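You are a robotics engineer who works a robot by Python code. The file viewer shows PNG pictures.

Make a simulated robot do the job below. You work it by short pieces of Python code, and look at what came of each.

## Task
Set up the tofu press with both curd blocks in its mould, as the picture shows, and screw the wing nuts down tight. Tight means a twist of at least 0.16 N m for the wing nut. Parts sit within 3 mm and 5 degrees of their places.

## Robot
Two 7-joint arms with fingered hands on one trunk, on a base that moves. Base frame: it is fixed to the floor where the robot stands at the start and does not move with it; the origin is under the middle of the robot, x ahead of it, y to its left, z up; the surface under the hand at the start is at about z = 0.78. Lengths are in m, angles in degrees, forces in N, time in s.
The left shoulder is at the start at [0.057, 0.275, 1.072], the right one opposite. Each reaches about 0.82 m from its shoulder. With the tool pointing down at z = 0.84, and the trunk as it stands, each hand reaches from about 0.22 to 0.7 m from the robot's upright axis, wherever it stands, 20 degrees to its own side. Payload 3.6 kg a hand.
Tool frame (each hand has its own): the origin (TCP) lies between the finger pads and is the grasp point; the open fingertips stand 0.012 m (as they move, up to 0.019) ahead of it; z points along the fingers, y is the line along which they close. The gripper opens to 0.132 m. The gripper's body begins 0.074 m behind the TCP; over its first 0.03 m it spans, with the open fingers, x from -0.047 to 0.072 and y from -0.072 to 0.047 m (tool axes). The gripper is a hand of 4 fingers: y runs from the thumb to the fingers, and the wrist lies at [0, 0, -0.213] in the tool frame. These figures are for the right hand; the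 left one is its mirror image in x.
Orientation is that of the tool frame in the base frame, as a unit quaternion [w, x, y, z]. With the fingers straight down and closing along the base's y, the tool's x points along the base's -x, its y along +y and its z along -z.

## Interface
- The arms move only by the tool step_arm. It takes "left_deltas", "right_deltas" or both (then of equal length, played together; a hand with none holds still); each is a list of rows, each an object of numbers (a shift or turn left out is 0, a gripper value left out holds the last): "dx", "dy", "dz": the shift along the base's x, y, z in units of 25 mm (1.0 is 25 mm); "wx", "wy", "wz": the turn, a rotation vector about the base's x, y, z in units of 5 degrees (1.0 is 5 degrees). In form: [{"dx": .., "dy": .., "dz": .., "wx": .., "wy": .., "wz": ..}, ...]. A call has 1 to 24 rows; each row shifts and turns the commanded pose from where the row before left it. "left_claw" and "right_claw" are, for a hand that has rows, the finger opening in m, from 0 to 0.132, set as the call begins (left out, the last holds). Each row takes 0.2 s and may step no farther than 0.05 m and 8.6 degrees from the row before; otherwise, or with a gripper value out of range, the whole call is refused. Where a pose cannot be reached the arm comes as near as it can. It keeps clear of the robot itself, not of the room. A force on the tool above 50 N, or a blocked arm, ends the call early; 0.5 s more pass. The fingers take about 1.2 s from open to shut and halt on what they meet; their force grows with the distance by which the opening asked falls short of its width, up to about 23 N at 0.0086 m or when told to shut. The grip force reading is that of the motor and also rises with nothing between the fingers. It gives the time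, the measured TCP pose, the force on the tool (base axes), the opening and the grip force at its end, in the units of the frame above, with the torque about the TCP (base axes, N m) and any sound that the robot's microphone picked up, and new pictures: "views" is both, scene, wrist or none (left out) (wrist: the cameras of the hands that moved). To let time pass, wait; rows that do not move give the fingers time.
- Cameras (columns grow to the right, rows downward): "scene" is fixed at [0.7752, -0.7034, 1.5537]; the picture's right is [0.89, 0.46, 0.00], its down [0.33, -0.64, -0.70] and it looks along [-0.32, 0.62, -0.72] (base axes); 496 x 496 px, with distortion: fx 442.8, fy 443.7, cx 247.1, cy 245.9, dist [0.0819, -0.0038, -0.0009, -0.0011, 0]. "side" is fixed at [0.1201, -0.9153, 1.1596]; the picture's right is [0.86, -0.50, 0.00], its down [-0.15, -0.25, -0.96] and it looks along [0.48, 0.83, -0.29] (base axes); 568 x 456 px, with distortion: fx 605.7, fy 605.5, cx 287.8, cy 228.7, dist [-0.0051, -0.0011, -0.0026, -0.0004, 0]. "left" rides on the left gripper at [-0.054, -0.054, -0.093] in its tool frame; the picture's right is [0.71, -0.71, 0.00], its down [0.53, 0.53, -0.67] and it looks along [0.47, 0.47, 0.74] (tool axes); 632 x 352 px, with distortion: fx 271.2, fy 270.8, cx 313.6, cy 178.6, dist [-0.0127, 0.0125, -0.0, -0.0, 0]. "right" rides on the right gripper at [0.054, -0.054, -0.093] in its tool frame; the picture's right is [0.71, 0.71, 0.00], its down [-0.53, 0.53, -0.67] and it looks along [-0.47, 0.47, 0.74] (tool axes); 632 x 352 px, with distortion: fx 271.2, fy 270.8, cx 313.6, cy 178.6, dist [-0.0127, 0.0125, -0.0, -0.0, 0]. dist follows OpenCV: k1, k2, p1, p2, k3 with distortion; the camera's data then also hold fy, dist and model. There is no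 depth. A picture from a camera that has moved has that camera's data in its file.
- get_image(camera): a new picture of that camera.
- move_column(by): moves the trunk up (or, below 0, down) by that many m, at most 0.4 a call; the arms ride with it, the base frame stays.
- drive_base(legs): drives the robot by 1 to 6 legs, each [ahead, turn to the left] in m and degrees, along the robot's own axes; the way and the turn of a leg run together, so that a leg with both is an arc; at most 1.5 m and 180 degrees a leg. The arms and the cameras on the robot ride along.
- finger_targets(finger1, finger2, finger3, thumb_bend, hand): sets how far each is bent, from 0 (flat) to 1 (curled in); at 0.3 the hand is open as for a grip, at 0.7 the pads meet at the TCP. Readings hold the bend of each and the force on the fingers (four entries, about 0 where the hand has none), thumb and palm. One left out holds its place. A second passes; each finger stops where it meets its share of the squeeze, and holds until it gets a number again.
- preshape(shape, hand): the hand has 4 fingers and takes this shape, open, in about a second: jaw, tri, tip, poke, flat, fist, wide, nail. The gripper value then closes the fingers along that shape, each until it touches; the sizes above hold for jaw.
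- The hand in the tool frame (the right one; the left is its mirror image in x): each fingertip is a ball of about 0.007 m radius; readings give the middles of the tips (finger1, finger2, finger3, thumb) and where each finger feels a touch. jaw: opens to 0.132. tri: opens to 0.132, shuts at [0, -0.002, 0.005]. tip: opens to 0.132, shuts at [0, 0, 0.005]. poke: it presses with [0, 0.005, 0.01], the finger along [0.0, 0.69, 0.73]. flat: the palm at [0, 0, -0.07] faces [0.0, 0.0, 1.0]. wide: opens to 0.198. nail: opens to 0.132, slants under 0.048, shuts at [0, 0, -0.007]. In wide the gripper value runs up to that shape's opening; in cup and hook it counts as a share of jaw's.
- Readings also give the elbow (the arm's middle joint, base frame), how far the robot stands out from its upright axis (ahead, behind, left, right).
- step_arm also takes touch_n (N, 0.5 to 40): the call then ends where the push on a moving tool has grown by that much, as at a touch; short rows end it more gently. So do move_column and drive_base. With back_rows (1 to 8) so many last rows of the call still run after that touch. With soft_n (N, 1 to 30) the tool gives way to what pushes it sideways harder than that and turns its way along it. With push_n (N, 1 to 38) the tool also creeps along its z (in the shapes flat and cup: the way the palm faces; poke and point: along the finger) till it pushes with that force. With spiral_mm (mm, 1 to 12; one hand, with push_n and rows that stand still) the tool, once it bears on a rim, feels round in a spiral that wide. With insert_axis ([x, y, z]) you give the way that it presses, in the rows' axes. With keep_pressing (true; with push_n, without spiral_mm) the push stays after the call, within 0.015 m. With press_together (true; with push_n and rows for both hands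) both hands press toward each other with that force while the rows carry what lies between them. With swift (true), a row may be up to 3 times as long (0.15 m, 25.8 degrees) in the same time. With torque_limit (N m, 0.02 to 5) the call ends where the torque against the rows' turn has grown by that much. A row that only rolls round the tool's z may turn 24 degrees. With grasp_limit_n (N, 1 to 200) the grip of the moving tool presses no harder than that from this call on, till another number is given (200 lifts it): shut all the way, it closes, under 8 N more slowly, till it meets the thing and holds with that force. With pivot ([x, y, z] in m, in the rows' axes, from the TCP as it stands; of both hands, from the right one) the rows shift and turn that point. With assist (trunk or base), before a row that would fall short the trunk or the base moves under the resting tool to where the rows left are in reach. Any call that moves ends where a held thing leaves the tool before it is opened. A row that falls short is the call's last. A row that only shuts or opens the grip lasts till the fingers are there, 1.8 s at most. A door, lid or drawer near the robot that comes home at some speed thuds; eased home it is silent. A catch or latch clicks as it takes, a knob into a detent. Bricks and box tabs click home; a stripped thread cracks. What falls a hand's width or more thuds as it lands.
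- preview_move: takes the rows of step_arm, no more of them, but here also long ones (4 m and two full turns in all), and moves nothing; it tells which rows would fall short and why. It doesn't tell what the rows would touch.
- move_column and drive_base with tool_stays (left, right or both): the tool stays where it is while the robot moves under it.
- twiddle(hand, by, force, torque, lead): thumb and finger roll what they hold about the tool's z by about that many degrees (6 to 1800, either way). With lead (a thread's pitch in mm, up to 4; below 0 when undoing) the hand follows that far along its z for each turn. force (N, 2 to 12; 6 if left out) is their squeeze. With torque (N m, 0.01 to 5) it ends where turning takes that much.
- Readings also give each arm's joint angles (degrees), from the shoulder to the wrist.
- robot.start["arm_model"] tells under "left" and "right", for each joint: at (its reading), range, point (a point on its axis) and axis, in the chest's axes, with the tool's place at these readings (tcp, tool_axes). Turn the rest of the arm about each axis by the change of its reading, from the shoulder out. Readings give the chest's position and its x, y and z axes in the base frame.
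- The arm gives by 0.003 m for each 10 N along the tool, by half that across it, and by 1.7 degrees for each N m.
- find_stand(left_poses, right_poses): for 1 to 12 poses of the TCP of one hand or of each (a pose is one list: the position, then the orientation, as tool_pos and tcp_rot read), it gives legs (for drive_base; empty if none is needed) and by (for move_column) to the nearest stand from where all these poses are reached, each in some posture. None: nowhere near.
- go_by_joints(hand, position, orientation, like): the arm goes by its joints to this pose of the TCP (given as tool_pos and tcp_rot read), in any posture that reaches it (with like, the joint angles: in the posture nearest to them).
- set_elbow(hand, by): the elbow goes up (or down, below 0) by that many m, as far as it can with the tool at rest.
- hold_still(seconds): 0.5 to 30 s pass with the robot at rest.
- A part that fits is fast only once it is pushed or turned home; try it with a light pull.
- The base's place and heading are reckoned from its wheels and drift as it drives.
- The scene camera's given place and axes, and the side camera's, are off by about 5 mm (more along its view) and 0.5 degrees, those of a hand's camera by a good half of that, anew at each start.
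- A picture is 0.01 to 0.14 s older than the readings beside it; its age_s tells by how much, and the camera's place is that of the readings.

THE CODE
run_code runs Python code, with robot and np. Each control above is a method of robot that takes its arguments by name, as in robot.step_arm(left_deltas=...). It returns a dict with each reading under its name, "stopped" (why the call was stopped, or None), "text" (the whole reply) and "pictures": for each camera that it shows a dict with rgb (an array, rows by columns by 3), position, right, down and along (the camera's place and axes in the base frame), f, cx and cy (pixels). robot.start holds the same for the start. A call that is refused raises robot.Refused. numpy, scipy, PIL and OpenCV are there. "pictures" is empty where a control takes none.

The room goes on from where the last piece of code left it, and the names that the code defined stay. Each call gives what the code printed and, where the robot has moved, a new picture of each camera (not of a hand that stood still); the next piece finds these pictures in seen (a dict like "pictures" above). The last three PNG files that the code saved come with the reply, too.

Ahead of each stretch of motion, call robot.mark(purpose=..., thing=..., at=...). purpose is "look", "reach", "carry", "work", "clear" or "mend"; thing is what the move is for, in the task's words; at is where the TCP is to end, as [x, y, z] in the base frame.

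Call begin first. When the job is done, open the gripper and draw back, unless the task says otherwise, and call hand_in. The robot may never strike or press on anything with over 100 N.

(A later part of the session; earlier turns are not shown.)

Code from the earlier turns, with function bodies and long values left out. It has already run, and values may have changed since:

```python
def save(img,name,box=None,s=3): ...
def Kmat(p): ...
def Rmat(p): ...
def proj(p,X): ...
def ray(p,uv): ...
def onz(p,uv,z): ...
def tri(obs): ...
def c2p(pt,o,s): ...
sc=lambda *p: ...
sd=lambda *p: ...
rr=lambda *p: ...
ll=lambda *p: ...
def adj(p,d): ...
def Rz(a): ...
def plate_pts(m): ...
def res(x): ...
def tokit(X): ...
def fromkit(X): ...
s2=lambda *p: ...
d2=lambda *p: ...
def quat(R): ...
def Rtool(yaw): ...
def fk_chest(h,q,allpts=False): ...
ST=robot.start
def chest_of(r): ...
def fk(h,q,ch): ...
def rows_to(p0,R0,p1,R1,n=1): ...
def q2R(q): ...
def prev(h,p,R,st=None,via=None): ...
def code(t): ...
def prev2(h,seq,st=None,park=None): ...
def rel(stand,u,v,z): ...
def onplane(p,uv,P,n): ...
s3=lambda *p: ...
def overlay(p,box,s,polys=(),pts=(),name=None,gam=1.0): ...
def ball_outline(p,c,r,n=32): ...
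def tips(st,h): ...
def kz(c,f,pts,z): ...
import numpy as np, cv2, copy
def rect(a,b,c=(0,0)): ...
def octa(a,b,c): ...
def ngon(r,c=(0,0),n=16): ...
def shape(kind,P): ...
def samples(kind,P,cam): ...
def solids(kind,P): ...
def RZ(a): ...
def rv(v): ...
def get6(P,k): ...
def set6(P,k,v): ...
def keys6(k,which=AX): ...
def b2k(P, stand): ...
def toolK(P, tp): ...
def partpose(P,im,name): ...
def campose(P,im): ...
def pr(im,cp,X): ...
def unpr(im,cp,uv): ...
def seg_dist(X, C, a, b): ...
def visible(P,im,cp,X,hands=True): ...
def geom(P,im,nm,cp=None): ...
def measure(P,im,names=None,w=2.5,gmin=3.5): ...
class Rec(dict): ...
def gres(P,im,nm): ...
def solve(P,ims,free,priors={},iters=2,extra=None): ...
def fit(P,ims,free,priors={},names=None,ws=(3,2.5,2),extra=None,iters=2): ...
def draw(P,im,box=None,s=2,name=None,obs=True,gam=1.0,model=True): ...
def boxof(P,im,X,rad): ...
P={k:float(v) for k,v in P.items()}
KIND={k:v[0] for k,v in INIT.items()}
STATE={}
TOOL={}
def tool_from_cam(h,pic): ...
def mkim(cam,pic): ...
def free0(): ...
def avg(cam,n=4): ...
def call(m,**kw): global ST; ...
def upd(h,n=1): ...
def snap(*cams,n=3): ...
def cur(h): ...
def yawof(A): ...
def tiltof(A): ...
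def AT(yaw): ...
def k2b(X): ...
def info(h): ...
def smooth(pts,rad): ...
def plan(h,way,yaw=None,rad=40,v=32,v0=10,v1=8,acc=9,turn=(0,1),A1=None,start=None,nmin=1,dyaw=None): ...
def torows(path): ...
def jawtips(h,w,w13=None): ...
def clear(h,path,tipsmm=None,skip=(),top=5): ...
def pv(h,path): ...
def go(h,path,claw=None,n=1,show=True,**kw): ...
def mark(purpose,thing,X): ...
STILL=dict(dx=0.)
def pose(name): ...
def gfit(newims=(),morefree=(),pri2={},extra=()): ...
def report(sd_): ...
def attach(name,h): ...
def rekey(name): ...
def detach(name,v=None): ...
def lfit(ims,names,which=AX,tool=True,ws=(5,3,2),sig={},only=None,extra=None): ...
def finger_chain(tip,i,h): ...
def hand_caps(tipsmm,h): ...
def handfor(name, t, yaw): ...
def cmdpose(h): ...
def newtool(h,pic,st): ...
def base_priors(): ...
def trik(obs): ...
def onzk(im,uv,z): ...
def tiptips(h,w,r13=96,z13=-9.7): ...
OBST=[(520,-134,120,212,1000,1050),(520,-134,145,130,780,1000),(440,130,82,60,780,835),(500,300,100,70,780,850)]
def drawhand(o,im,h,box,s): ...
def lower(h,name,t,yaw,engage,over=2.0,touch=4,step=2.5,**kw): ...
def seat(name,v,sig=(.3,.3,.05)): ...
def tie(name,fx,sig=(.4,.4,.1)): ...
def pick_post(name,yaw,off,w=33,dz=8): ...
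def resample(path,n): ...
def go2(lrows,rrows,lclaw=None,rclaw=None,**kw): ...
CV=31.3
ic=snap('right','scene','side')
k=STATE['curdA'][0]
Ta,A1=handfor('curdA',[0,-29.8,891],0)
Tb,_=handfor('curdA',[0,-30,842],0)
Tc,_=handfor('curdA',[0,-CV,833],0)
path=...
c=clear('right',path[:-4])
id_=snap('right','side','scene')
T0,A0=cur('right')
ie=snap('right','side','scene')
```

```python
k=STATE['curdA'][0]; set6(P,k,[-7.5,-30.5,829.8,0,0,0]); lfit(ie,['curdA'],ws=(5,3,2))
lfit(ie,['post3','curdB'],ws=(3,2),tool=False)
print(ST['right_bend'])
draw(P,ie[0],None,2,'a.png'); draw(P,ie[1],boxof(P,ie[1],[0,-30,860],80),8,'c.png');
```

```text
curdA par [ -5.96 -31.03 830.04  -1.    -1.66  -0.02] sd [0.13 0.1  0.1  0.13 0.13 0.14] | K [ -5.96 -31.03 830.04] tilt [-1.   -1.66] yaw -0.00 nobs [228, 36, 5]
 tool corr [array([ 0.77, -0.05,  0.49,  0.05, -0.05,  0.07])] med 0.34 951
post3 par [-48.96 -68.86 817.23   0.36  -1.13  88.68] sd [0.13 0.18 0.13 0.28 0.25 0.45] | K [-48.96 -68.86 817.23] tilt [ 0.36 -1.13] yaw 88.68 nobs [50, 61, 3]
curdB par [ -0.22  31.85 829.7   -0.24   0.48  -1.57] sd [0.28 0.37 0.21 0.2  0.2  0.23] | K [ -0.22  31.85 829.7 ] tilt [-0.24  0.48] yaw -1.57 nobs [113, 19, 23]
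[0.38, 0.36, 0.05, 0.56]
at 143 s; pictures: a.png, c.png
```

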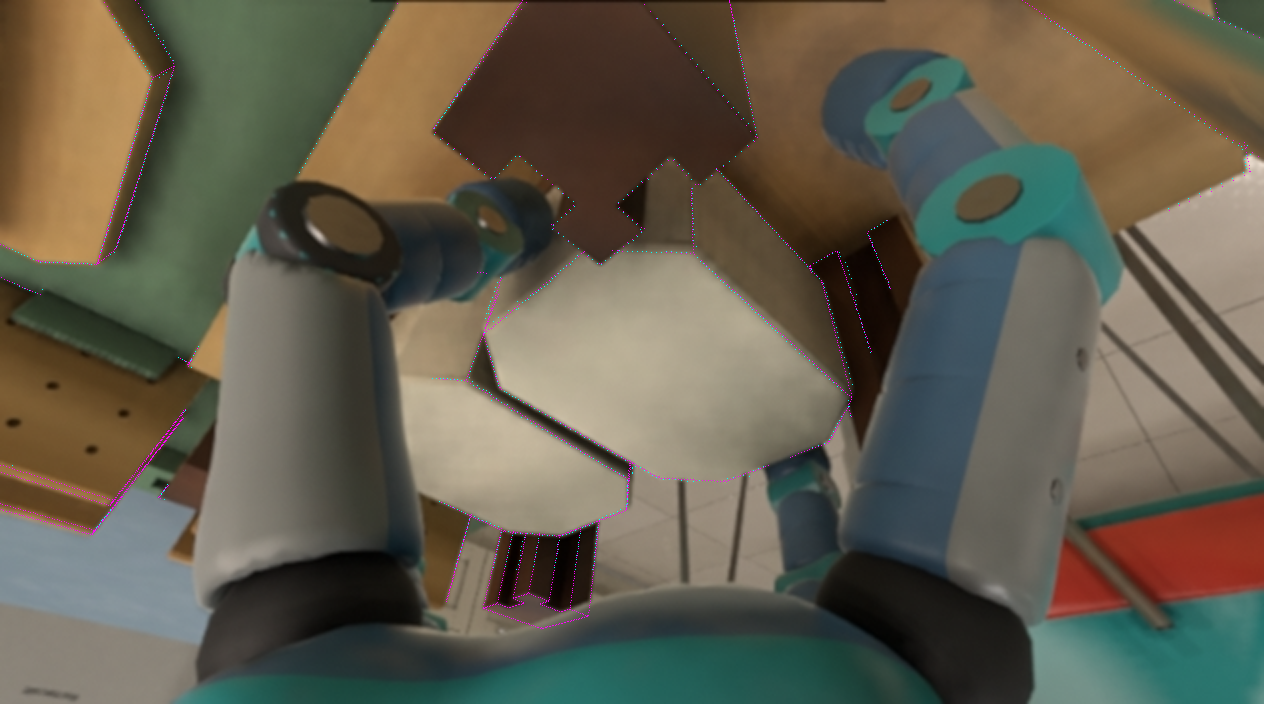

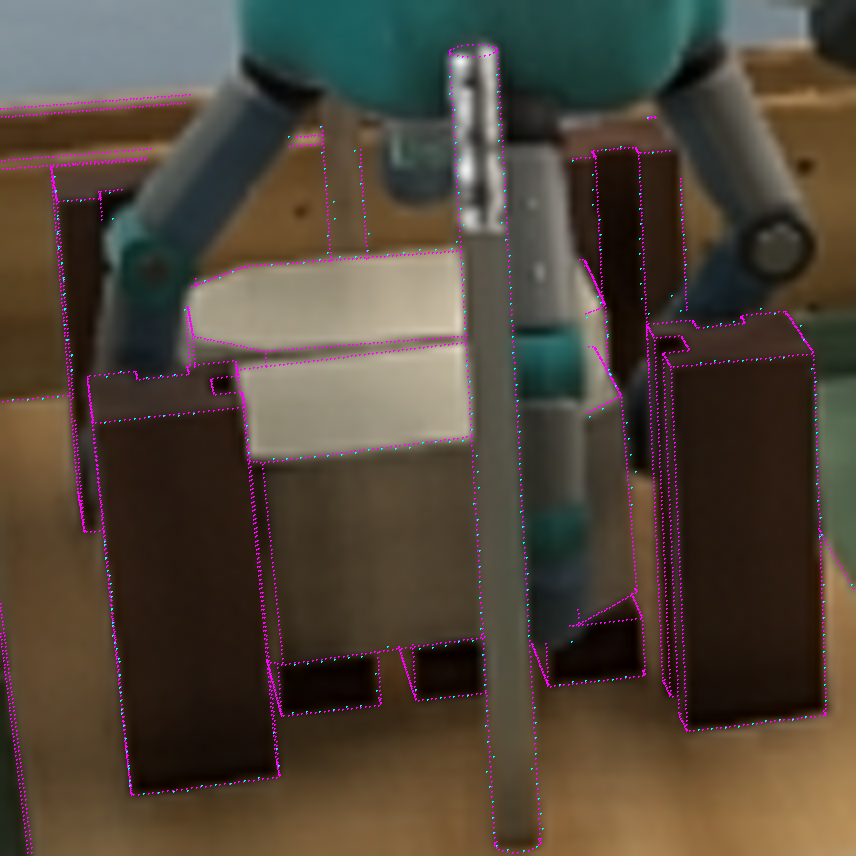

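```python
mark('mend','curd block',cur('right')[0]+[9,0,0])
call('finger_targets',thumb_bend=0.42,hand='right'); print(ST['right_bend'])
ie=snap('right','side','scene'); info('right'); lfit(ie,['curdA'],ws=(4,3,2)); lfit(ie,['post3'],ws=(3,2),tool=False)
draw(P,ie[0],None,2,'a.png');
```

```text
[0.38, 0.33, 0.05, 0.38]
right t=144.4 stop: None | K [  8.4 -31.5 858.8] yaw 90.11 tilt [6.9  1.23] read-cam [0.5 0.3 0.4] | F [-0.  -0.7  0.4] M [ 0.02 -0.01  0.  ] w 0.0635 grip 0.0 [0.0, 0.0, 0.0, 0.0, 0.1, 0.0]
   tips [[58.5, 0.9, 5.5], [-0.2, 67.1, 5.5], [-97.0, 0.4, -10.6], [0.3, -51.4, 4.6]] q [91.5, 36.4, -74.5, 118.8, -88.4, 80.1, 100.9]
    {'left_mean force': [-0.01, 0.1, -0.11], 'right_mean force': [0.33, 0.04, 0.2]}
curdA par [ -5.69 -31.06 829.47  -1.33  -0.29   0.33] sd [0.11 0.1  0.1  0.13 0.13 0.19] | K [ -5.69 -31.06 829.47] tilt [-1.33 -0.29] yaw 0.33 nobs [242, 38, 9]
 tool corr [array([ 0.38,  0.15,  0.3 , -0.06, -0.02,  0.08])] med 0.35 990
post3 par [-48.89 -68.87 817.24   0.4   -0.99  88.78] sd [0.12 0.18 0.12 0.25 0.19 0.45] | K [-48.89 -68.87 817.24] tilt [ 0.4  -0.99] yaw 88.79 nobs [52, 83, 5]
at 144 s; pictures: scene, right, side, a.png
```

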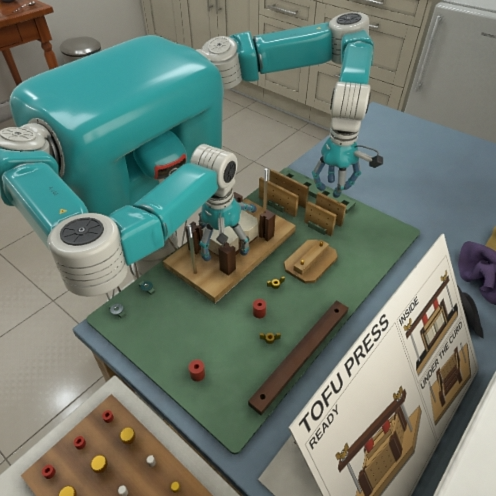

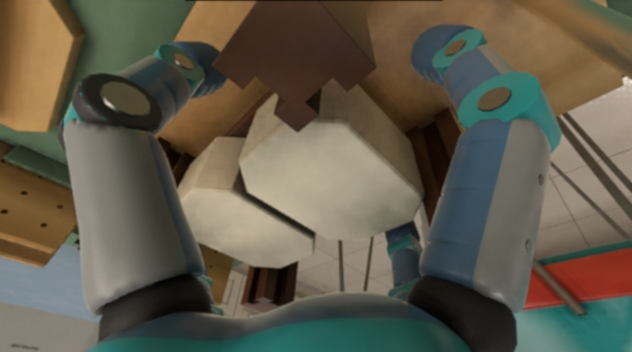

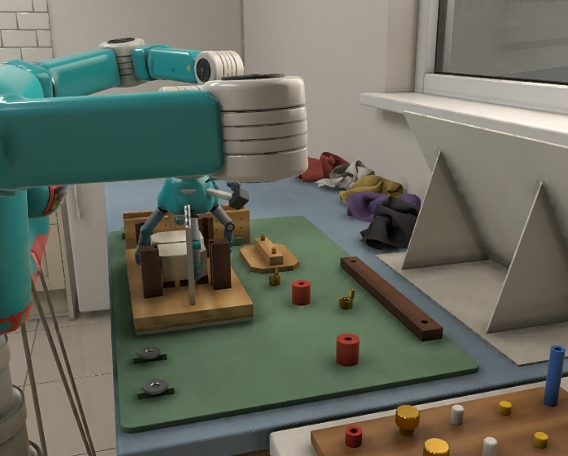

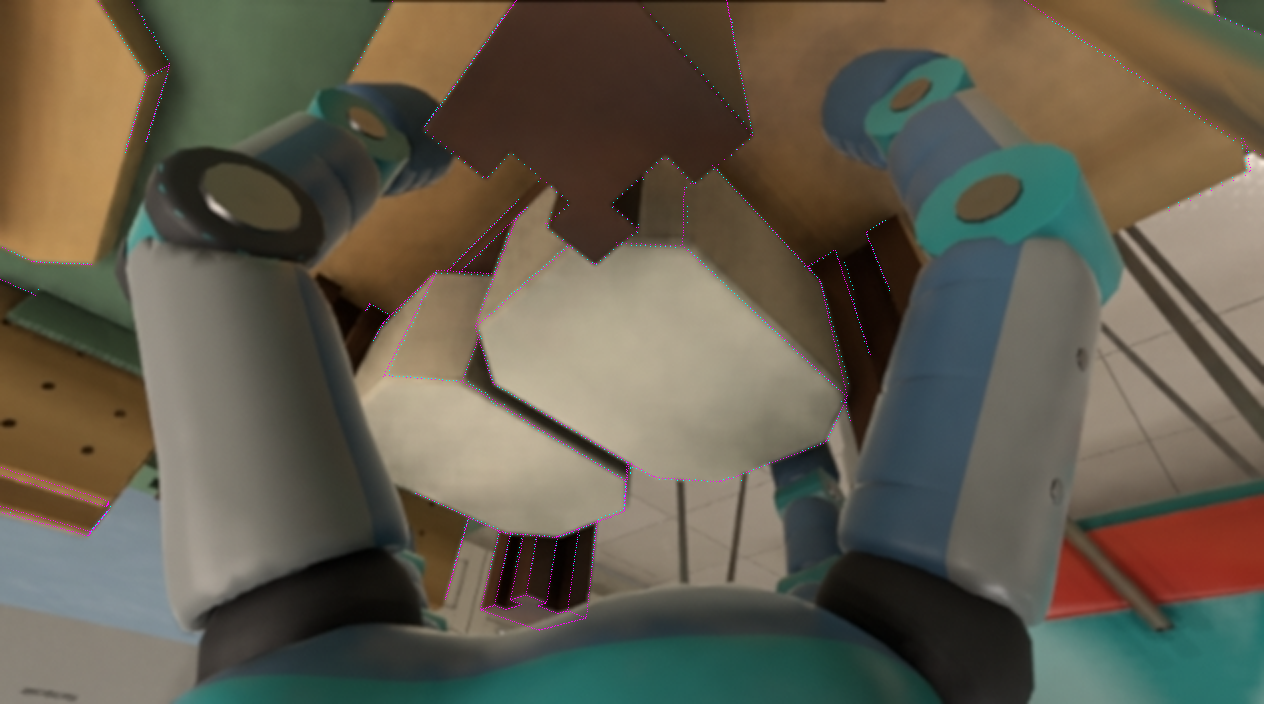

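```python
T0,A0=cur('right')
path=plan('right',[T0+[11.8,0,.5]],A1=A0,v=3,v0=3,v1=2); clear('right',path,skip=('curdA',))
go('right',path)
k=STATE['curdA'][0]; set6(P,k,[-.5,-31,829.7,0,0,0.3])
ie=snap('right','side','scene'); lfit(ie,['curdA'],ws=(5,3,2)); lfit(ie,['post3','curdB'],ws=(3,2),tool=False)
draw(P,ie[0],None,2,'a.png');
```

```text
rows 4 clearance: [(7.4, 'post4', 'f1', 'row 4.0'), (8.0, 'curdB', 'f3', 'row 0.0'), (8.6, 'post2', 'f3', 'row 4.0'), (13.5, 'post3', 'f2', 'row 0.0'), (13.7, 'plate4', 'f1', 'row 0.0')]
right t=145.7 stop: None | K [ 19.9 -30.7 858.7] yaw 90.24 tilt [6.87 1.25] read-cam [ 0.5  0.7 -0.3] | F [-0.4 -0.1 -0.4] M [ 0.   -0.01  0.  ] w 0.0611 grip 0.1 [0.1, 0.5, 0.0, 0.0, 0.0, 0.0]
   tips [[58.5, 0.9, 5.5], [-0.8, 67.7, 4.6], [-97.0, 0.4, -10.6], [-0.4, -47.7, 4.7]] q [91.3, 36.5, -74.5, 116.6, -88.1, 80.2, 98.4]
    {'right_touch': [None, [0.0011, 0.0625, -0.0032], None, None], "right joints allow a turn about the tool's z of": [70.0, -270.0]}
curdA par [ -0.41 -30.97 829.81   0.16   0.05   0.43] sd [0.13 0.11 0.11 0.14 0.14 0.21] | K [ -0.41 -30.97 829.81] tilt [0.16 0.05] yaw 0.43 nobs [191, 41, 6]
 tool corr [array([ 0.77, -0.64,  0.35, -0.08,  0.03, -0.01])] med 0.27 1086
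post3 par [-48.66 -69.58 817.5    0.75  -0.43  89.08] sd [0.14 0.17 0.14 0.36 0.23 0.49] | K [-48.66 -69.58 817.5 ] tilt [ 0.75 -0.43] yaw 89.08 nobs [47, 111, 0]
curdB par [ -0.68  32.63 829.48   0.11   0.46  -1.44] sd [0.12 0.25 0.13 0.17 0.12 0.19] | K [ -0.68  32.63 829.48] tilt [0.11 0.46] yaw -1.44 nobs [178, 13, 14]
at 146 s; pictures: scene, right, side, a.png
```

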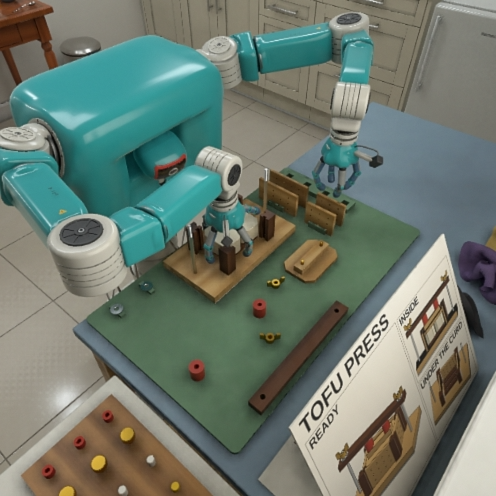

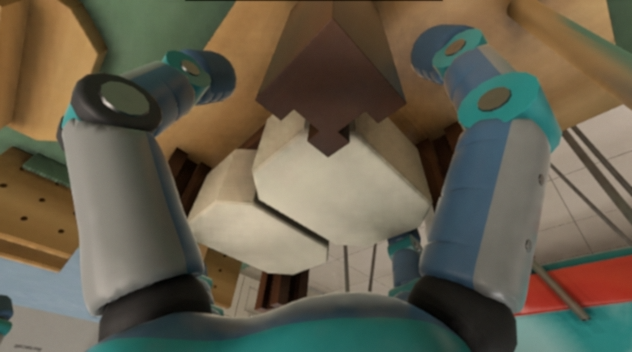

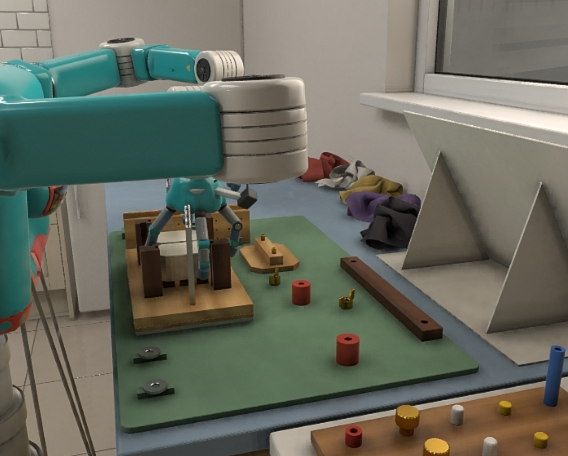

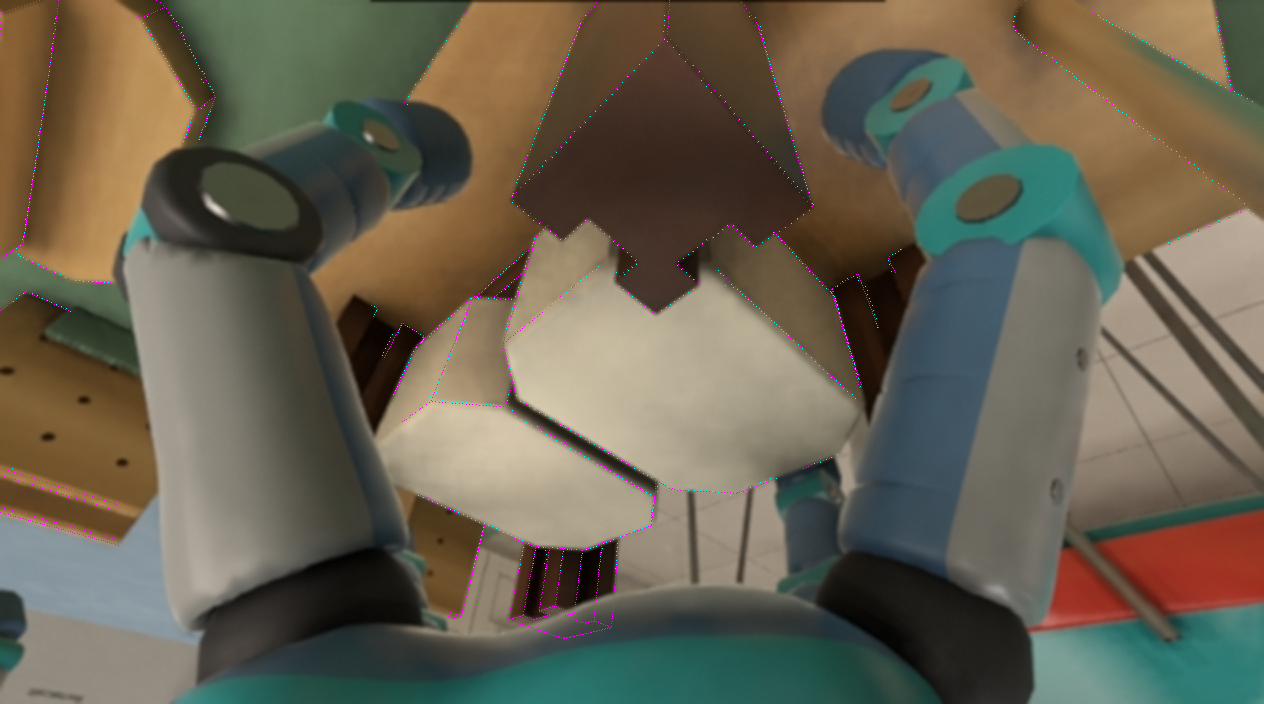

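```python
for n_,(x_,y_,a_) in {'curdA':(-.4,-31,.4),'curdB':(-.2,32,-1.5)}.items(): set6(P,STATE[n_][0],[x_,y_,829.75,0,0,a_])
set6(P,STATE['post3'][0],[-P['sa'],-P['sb'],P['plate0.z'],0,0,90])
T0,A0=cur('right'); vr=get6(P,'red20')
prr=plan('right',[T0+[-7,0,6],T0+[-7,0,70],[125,-80,950],[vr[0],vr[1]+10,935],[vr[0],vr[1],880]],A1=AT(90),rad=[5,25,60,30],v0=5,turn=(.2,.9))
c=clear('right',prr[1:]); assert c>2
upd('left'); il=snap('left'); lfit(il,['wS2'],which=('x','y','rz'))
v=get6(P,'wS20'); zt=v[2]+P['wh']
pl=plan('left',[[v[0],v[1],zt-2.5]],yaw=45+v[5],v=14,v1=4); c=clear('left',pl); assert c>2
mark('clear','curd block',prr[-1][0])
go('right',prr)
mark('reach','short wall',pl[-1][0])
go2(torows(pl),[STILL],rclaw=42)
go('left',[STILL],claw=0,grasp_limit_n=10)
attach('wS2','left'); ib=snap('left','scene','side'); lfit(ib,['wS2'])
lfit(ib[1:],['curdA','curdB'],which=('x','y','z','rz'),tool=False,ws=(3,2))
draw(P,ib[0],None,2,'a.png');
```

```text
rows 15 clearance: [(5.9, 'curdA', 'f2', 'row 0.0'), (13.8, 'post4', 'f1', 'row 0.0'), (14.4, 'post3', 'f2', 'row 0.0'), (14.9, 'curdB', 'f3', 'row 0.0'), (15.4, 'post2', 'f3', 'row 0.0')]
wS2 par [113.98 241.43 789.37   0.     0.     0.18] sd [0.18 0.08 0.   0.   0.   0.1 ] | K [113.98 241.43 789.37] tilt [-0.  0.] yaw 0.18 nobs [173]
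 tool corr [array([ 0.48, -0.26,  0.66, -0.08, -0.03, -0.02])] med 0.25 1061
  rows 4 clearance: [(6.2, 'wS1', 'f4', 'row 4.0'), (6.7, 'wS2', 'f3', 'row 3.2'), (32.9, 'wL2', 'f2', 'row 4.0'), (33.4, 'wL1', 'f3', 'row 4.0'), (40.6, 'racks4', 'f1', 'row 4.0')]
right t=149.3 stop: None | K [ 164.3 -283.7  878.3] yaw 90.06 tilt [-0.02 -0.25] read-cam [0.9 0.8 0.7] | F [-0.5 -0.   0.4] M [0.02 0.01 0.  ] w 0.061 grip 0.1 [0.1, 0.0, 0.0, 0.0, 0.1, 0.0]
   tips [[58.5, 0.9, 5.5], [0.1, 68.0, 6.5], [-97.0, 0.4, -10.6], [-0.4, -47.7, 4.7]] q [82.2, 66.1, -69.6, 100.0, -85.2, 89.0, 51.7]
    {"right joints allow a turn about the tool's z of": [120.0, -220.0]}
left t=150.6 stop: None | K [113.4 241.5 854.5] yaw 45.20 tilt [-0.03  0.41] read-cam [-0.1  0.1  0.4] | F [ 0.1 -0.4 -0.1] M [ 0.01 -0.03 -0.01] w 0.0394 grip 0.1 [0.0, 0.1, 0.0, 0.0, 0.0, 0.0]
   tips [[-26.3, 0.2, 4.9], [0.2, 26.4, 4.3], [26.0, 0.5, 4.6], [0.2, -25.7, 4.6]] q [84.1, 65.4, -75.4, 111.9, -85.7, 83.8, 19.0]
    {"left joints allow a turn about the tool's z of": [190.0, -150.0], "right joints allow a turn about the tool's z of": [120.0, -220.0]}
right t=150.6 stop: None | K [ 163.8 -282.   880.2] yaw 90.02 tilt [-0.03 -0.26] read-cam [0.4 1.6 0.9] | F [ 0.1 -0.4 -0.5] M [-0.01 -0.   -0.01] w 0.0622 grip 0.1 [0.0, 0.0, 0.1, 0.0, 0.0, 0.0]
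   tips [[29.4, 0.0, 5.3], [0.0, 35.2, 5.6], [-39.2, 0.0, 5.5], [-0.1, -41.3, 4.9]] q [82.3, 66.1, -69.5, 100.2, -85.1, 89.1, 51.9]
    {"left joints allow a turn about the tool's z of": [190.0, -150.0], "right joints allow a turn about the tool's z of": [120.0, -220.0]}
left t=152.4 stop: None | K [113.5 241.6 854.8] yaw 45.20 tilt [-0.03  0.4 ] read-cam [-0.   0.1  0.4] | F [-0.6 -0.4 -0.8] M [-0.01 -0.01 -0.01] w 0.0133 grip 9.5 [1.1, 1.0, 1.0, 0.0, 1.2, 0.0]
   tips [[-13.5, 0.2, 6.2], [0.4, 12.8, 5.3], [13.4, 0.6, 6.0], [-0.4, -14.7, 5.2]] q [84.1, 65.4, -75.4, 111.9, -85.7, 83.8, 19.0]
    {'left_mean force': [0.01, 0.05, 0.4], 'left_touch': [[-0.0095, -0.0047, 0.0061], [0.0032, 0.0088, 0.0051], [0.0104, 0.0041, 0.0054], [-0.0039, -0.0098, 0.0048]], 'right_mean force': [0.01, -0.05, 0.12], "left joints allow a turn about the tool's z of": [190.0, -150.0]}
wS2 par [  0.98   0.83 -64.86   1.47  -1.47 -44.98] sd [0.13 0.14 0.22 0.11 0.11 0.08] | K [113.72 242.82 789.66] tilt [2.11 0.37] yaw 0.22 nobs [203, 10, 0]
 tool corr [array([ 0.51, -0.11, -0.3 ,  0.06, -0.04, -0.  ])] med 0.31 948
curdA par [  0.15 -29.94 829.41   0.     0.     0.45] sd [0.25 0.51 0.22 0.   0.   0.56] | K [  0.15 -29.94 829.41] tilt [-0.  0.] yaw 0.45 nobs [15, 58]
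curdB par [ -1.54  32.71 828.56   0.     0.    -1.21] sd [0.47 0.64 0.68 0.   0.   0.53] | K [ -1.54  32.71 828.56] tilt [-0.  0.] yaw -1.21 nobs [35, 2]
at 152 s; pictures: scene, right, left, side, a.png
```

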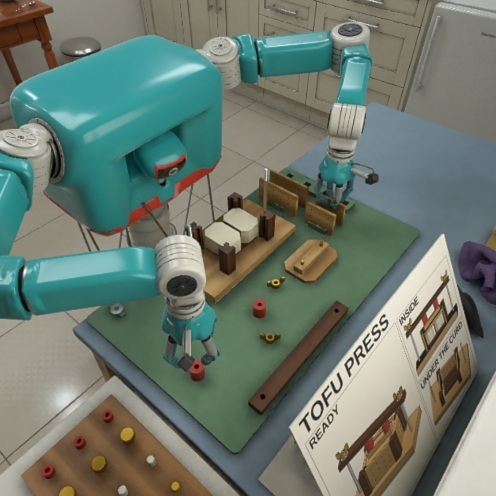

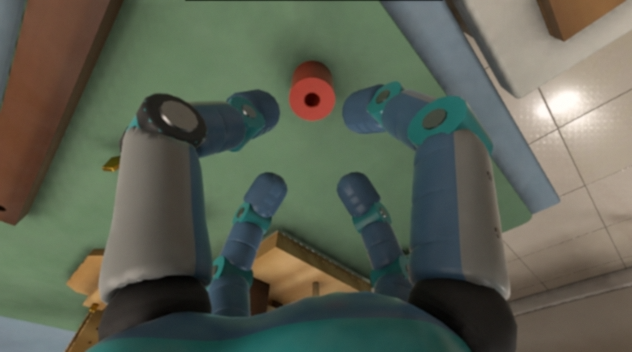

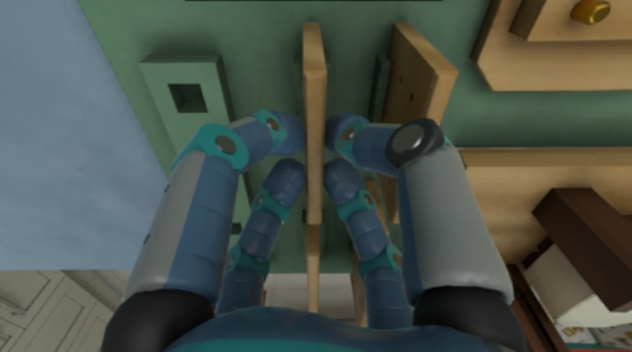

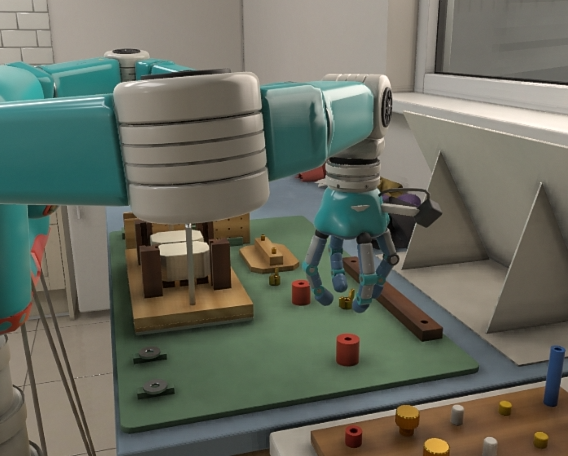

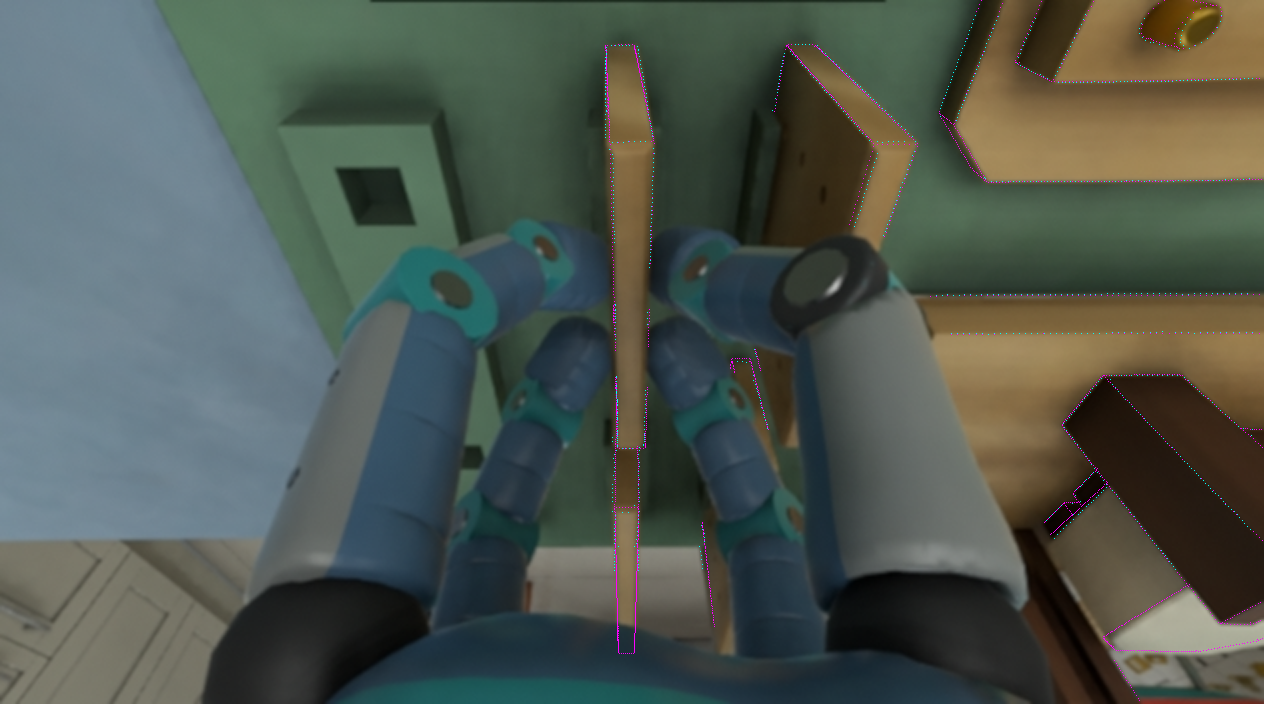

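```python
import inspect
print(STATE)
print(KIND)
print(ST.keys() if isinstance(ST,dict) else ST)
for h in ['left','right']:
    info(h); print(TOOL[h].keys())
print({k:round(float(v),2) for k,v in P.items() if '.' not in k})
for n in STATE:
    t,R=pose(n); print(n,t.round(1),np.degrees([-R[1,2],R[0,2]]).round(1),round(np.degrees(np.arctan2(R[1,0],R[0,0])),1))
print(OBST)
import dis
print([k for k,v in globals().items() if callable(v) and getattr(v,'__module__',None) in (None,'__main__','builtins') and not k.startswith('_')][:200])
```

```text
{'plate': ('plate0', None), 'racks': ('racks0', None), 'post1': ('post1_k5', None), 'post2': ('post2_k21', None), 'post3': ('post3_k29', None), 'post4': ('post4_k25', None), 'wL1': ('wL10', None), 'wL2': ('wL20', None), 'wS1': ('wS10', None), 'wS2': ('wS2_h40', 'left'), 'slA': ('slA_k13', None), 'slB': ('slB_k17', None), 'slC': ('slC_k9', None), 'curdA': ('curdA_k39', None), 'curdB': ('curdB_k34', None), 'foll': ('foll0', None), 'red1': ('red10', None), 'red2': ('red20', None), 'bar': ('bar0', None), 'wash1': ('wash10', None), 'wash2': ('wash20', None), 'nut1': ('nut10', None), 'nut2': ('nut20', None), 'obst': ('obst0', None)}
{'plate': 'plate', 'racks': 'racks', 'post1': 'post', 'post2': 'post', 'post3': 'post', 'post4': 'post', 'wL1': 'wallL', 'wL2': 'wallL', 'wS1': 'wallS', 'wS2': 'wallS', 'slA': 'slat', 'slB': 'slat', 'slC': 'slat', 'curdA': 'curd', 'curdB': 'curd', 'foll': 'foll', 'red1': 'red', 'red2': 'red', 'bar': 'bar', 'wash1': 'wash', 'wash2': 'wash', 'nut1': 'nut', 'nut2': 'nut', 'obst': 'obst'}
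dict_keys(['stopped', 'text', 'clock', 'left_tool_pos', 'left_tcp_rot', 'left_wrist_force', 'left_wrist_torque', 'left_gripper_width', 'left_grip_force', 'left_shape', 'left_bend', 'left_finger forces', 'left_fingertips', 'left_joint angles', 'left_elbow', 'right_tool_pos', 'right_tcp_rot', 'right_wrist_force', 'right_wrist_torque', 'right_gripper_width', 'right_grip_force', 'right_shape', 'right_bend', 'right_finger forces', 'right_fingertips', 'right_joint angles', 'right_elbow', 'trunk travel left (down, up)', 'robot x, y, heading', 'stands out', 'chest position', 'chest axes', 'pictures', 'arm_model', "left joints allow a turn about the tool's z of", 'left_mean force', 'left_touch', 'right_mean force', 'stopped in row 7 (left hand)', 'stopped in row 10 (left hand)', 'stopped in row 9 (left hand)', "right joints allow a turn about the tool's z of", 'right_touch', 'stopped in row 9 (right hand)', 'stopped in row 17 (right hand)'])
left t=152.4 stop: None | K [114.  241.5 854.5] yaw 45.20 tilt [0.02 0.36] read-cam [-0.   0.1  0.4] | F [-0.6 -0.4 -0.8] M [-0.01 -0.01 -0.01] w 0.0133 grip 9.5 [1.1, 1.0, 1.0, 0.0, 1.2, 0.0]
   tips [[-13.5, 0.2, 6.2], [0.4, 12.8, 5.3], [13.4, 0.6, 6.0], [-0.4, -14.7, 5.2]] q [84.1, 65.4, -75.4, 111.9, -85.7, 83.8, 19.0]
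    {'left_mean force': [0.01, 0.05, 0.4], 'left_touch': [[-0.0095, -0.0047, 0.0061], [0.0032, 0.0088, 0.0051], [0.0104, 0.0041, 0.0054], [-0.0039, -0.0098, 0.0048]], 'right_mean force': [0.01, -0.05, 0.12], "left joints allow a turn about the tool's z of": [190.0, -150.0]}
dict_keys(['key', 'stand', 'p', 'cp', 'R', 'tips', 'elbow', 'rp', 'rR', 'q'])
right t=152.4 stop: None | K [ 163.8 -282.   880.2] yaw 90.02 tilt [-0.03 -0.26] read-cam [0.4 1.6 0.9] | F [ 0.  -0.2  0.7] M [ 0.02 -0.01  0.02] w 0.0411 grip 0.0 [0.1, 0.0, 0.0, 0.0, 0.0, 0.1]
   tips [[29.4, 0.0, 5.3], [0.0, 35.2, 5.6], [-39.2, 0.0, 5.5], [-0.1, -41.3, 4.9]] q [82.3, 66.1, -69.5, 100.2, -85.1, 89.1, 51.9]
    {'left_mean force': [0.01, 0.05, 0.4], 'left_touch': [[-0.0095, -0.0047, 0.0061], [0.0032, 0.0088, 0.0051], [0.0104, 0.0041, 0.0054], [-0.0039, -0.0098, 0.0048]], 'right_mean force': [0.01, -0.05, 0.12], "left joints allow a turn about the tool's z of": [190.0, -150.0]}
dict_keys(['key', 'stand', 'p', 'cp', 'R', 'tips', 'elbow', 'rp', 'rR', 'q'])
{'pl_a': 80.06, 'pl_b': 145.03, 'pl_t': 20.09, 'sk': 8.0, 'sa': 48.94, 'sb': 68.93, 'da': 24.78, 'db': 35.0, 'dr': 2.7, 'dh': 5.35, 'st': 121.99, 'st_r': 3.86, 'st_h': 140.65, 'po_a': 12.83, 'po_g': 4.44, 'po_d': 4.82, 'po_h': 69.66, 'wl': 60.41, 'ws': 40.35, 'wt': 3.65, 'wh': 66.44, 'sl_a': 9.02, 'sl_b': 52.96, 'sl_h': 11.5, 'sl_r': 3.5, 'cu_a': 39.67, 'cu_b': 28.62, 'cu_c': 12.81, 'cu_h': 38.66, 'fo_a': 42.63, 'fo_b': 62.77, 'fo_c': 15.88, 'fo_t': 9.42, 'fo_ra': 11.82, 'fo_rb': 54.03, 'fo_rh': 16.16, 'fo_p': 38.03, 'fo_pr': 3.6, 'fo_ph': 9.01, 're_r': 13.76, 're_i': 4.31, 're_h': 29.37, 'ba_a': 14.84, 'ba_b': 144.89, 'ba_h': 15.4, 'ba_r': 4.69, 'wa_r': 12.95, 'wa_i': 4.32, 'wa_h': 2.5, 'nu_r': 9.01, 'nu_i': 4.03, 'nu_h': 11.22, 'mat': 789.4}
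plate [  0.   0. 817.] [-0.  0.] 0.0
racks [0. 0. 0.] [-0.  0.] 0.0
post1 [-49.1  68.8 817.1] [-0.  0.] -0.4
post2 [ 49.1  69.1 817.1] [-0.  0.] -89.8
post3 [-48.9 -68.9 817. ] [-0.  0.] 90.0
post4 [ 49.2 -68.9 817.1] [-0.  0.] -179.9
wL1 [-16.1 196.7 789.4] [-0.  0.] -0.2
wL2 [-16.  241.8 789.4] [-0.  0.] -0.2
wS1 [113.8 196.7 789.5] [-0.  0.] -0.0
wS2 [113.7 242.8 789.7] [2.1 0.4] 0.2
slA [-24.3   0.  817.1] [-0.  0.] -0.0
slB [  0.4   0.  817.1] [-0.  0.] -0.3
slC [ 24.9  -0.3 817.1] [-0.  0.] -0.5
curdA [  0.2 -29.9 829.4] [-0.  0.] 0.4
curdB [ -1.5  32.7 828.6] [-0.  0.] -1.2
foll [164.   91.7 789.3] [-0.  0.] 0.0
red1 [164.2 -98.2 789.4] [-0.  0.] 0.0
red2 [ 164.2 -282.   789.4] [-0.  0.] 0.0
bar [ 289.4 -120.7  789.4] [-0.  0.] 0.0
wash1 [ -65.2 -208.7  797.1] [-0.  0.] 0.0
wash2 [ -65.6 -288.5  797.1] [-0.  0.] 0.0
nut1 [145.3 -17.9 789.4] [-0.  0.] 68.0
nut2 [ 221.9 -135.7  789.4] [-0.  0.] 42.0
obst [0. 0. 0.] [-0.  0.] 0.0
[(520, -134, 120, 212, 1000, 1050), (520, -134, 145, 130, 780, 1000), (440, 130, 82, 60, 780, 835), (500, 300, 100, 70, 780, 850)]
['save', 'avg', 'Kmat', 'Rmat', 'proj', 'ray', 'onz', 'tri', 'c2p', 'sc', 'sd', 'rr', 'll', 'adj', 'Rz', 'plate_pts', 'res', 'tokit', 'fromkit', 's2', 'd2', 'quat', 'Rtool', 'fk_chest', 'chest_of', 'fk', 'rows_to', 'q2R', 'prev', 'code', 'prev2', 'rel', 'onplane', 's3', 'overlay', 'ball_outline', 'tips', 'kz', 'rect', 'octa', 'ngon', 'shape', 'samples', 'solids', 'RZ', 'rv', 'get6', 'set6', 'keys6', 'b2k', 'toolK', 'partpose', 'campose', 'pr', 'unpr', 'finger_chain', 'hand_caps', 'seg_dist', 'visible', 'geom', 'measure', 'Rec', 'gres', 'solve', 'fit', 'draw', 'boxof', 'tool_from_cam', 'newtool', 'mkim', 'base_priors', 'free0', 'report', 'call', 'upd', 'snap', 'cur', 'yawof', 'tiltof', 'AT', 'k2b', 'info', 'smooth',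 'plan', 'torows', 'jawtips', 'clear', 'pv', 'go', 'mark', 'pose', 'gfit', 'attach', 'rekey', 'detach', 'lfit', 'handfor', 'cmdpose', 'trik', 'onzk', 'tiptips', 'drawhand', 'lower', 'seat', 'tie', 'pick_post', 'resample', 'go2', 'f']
at 152 s; pictures: none, as the robot has not moved
```

```python
ims=snap('left','right','scene','side')
for im in ims: print(im['cam'], im.keys() if isinstance(im,dict) else dir(im))
draw(P,ims[0],None,2,'a.png'); draw(P,ims[2],None,2,'b.png'); draw(P,ims[3],None,2,'c.png')
```

```text
left dict_keys(['cam', 'f32', 'pos', 'R', 'f', 'fy', 'cx', 'cy', 'dist', 'state', 'tool', 'obs'])
right dict_keys(['cam', 'f32', 'pos', 'R', 'f', 'fy', 'cx', 'cy', 'dist', 'state', 'tool', 'obs'])
scene dict_keys(['cam', 'f32', 'pos', 'R', 'f', 'fy', 'cx', 'cy', 'dist', 'state', 'tool', 'obs'])
side dict_keys(['cam', 'f32', 'pos', 'R', 'f', 'fy', 'cx', 'cy', 'dist', 'state', 'tool', 'obs'])
at 152 s; pictures: a.png, b.png, c.png
```

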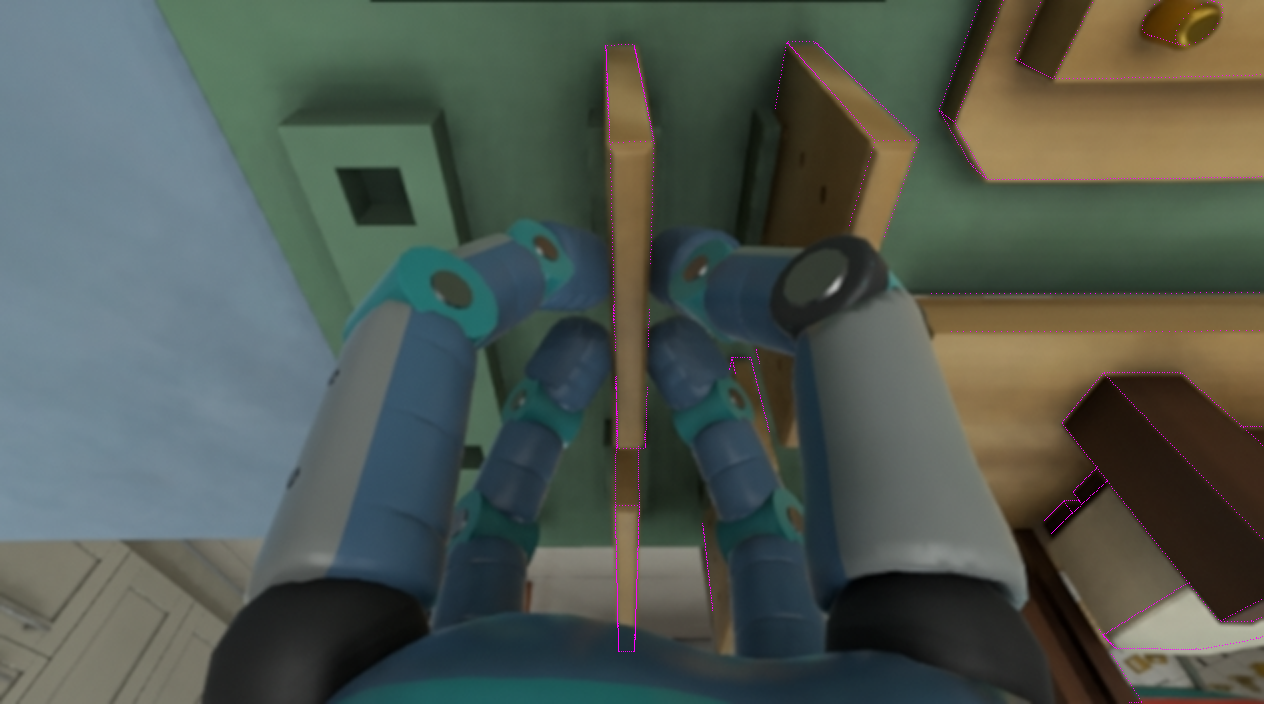

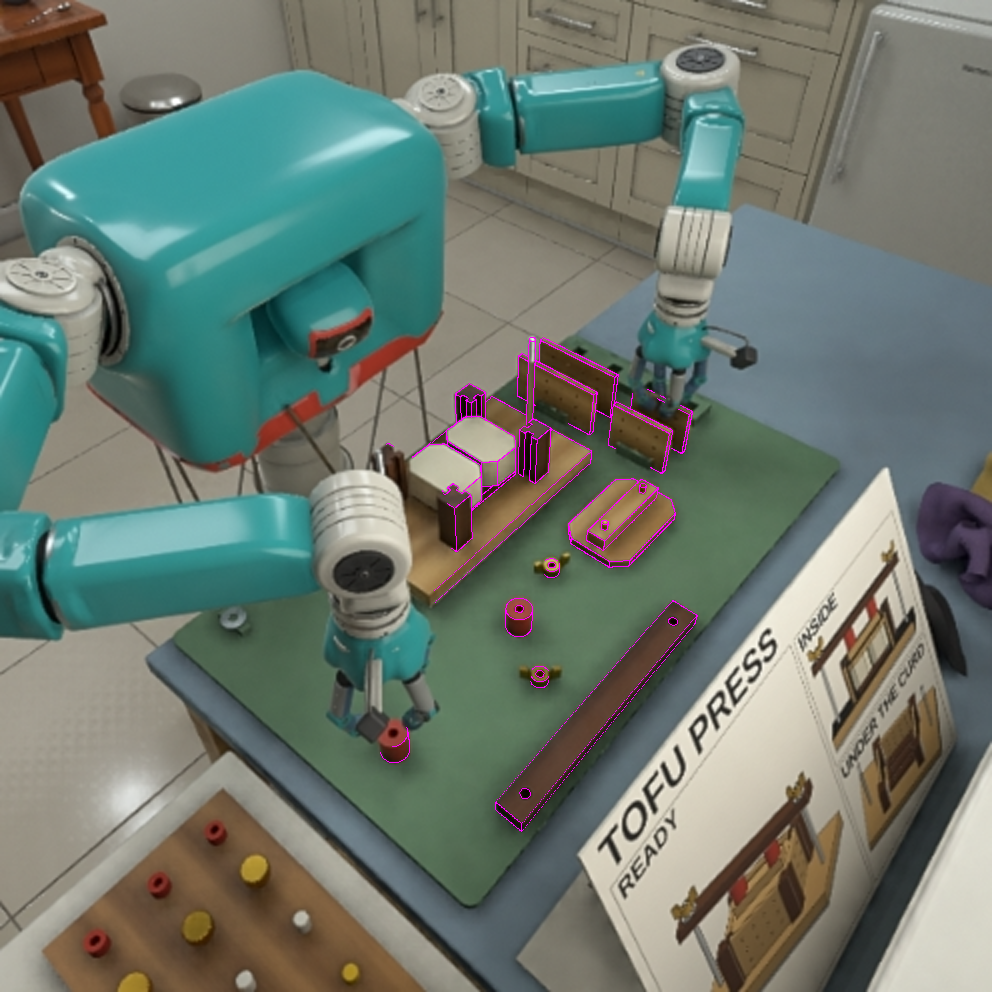

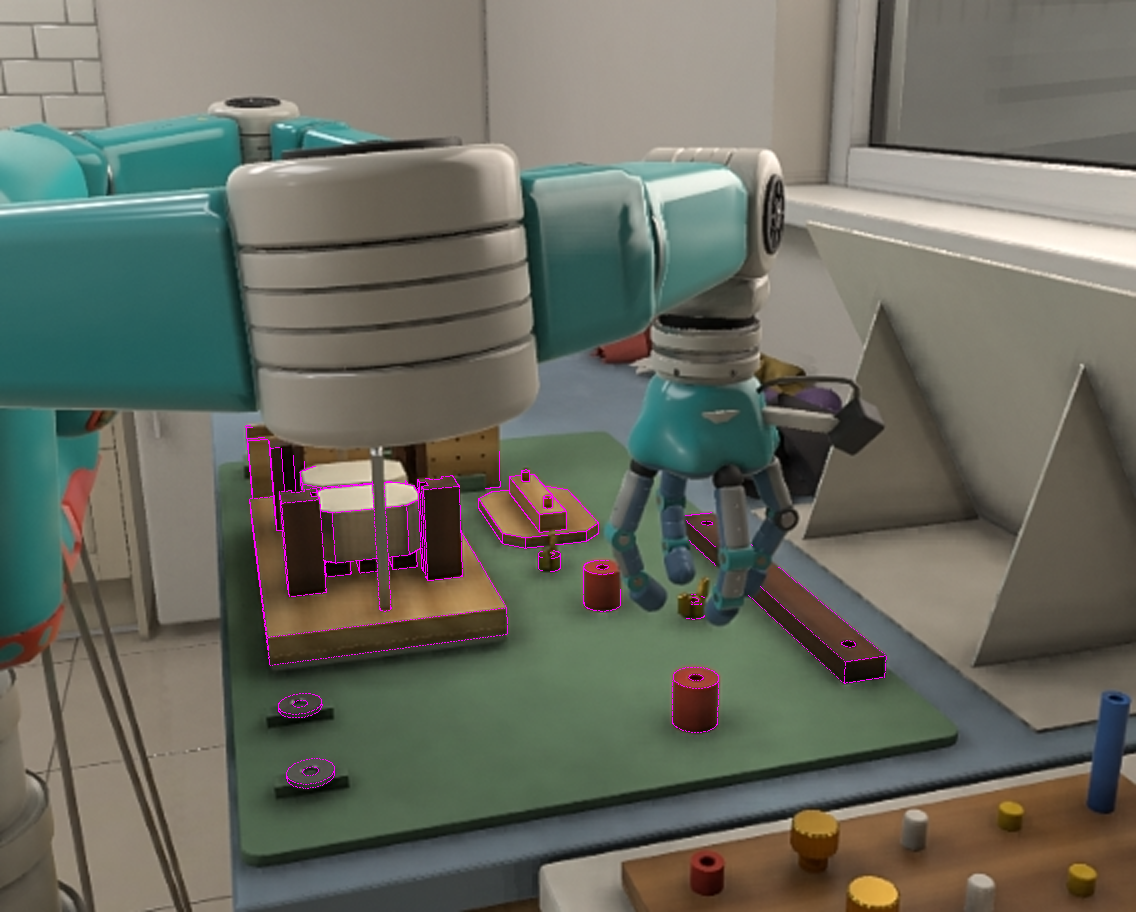

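```python
set6(P,STATE['curdA'][0],[-0.4,-31,829.75,0,0,0.4]); set6(P,STATE['curdB'][0],[-0.2,32,829.7,0,0,-1.5])
print(get6(P,STATE['curdA'][0]), pose('curdA')[0], get6(P,STATE['wS2'][0]))
T,A=cur('left'); print(T)
Th,Ah=handfor('wS2',np.array([0,69,886.7+7]),0); print(Th,yawof(Ah) if True else 0,tiltof(Ah))
path=plan('left',[T+[0,0,85],np.array([105,85,Th[2]+2]),np.array([40,69,Th[2]+2]),Th],A1=Ah,rad=35,v=30,v0=5,v1=6)
print(len(path)); 
for p in path: print(p[0].round(1),end=' ')
print(clear('left',path)); print(pv('left',path))
```

```text
[ -0.4  -31.   829.75   0.     0.     0.4 ] [ -0.4  -31.   829.75] [  0.9833   0.8318 -64.8564   1.4702  -1.4745 -44.9771]
[113.5147 241.6172 854.8123]
[ -0.1033  70.0739 958.5602] 44.95822361716121 [-2.0817  0.0039]
15
[113.5 241.6 854.8] [113.5 241.6 864.2] [113.5 241.6 881.6] [113.5 241.5 907. ] [113.  232.2 933. ] [111.6 206.9 944.4] [110.1 178.9 948.1] [108.6 150.9 951.8] [107.1 122.9 955.5] [100.3  95.9 958.9] [ 78.5  78.8 960.5] [ 50.9  72.7 960.4] [ 26.   70.2 959.7] [  9.   69.9 959. ] [ -0.1  70.1 958.6]   rows 14 clearance: [(-6.2, 'racks4', 'wS2', 'row 0.8'), (0.1, 'mat'), (7.0, 'post1', 'wS2', 'row 14.0'), (7.0, 'post2', 'wS2', 'row 14.0'), (14.3, 'wS1', 'f4', 'row 0.0')]
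-6.2
  preview: every row is in reach
None
at 152 s; pictures: scene, side
```

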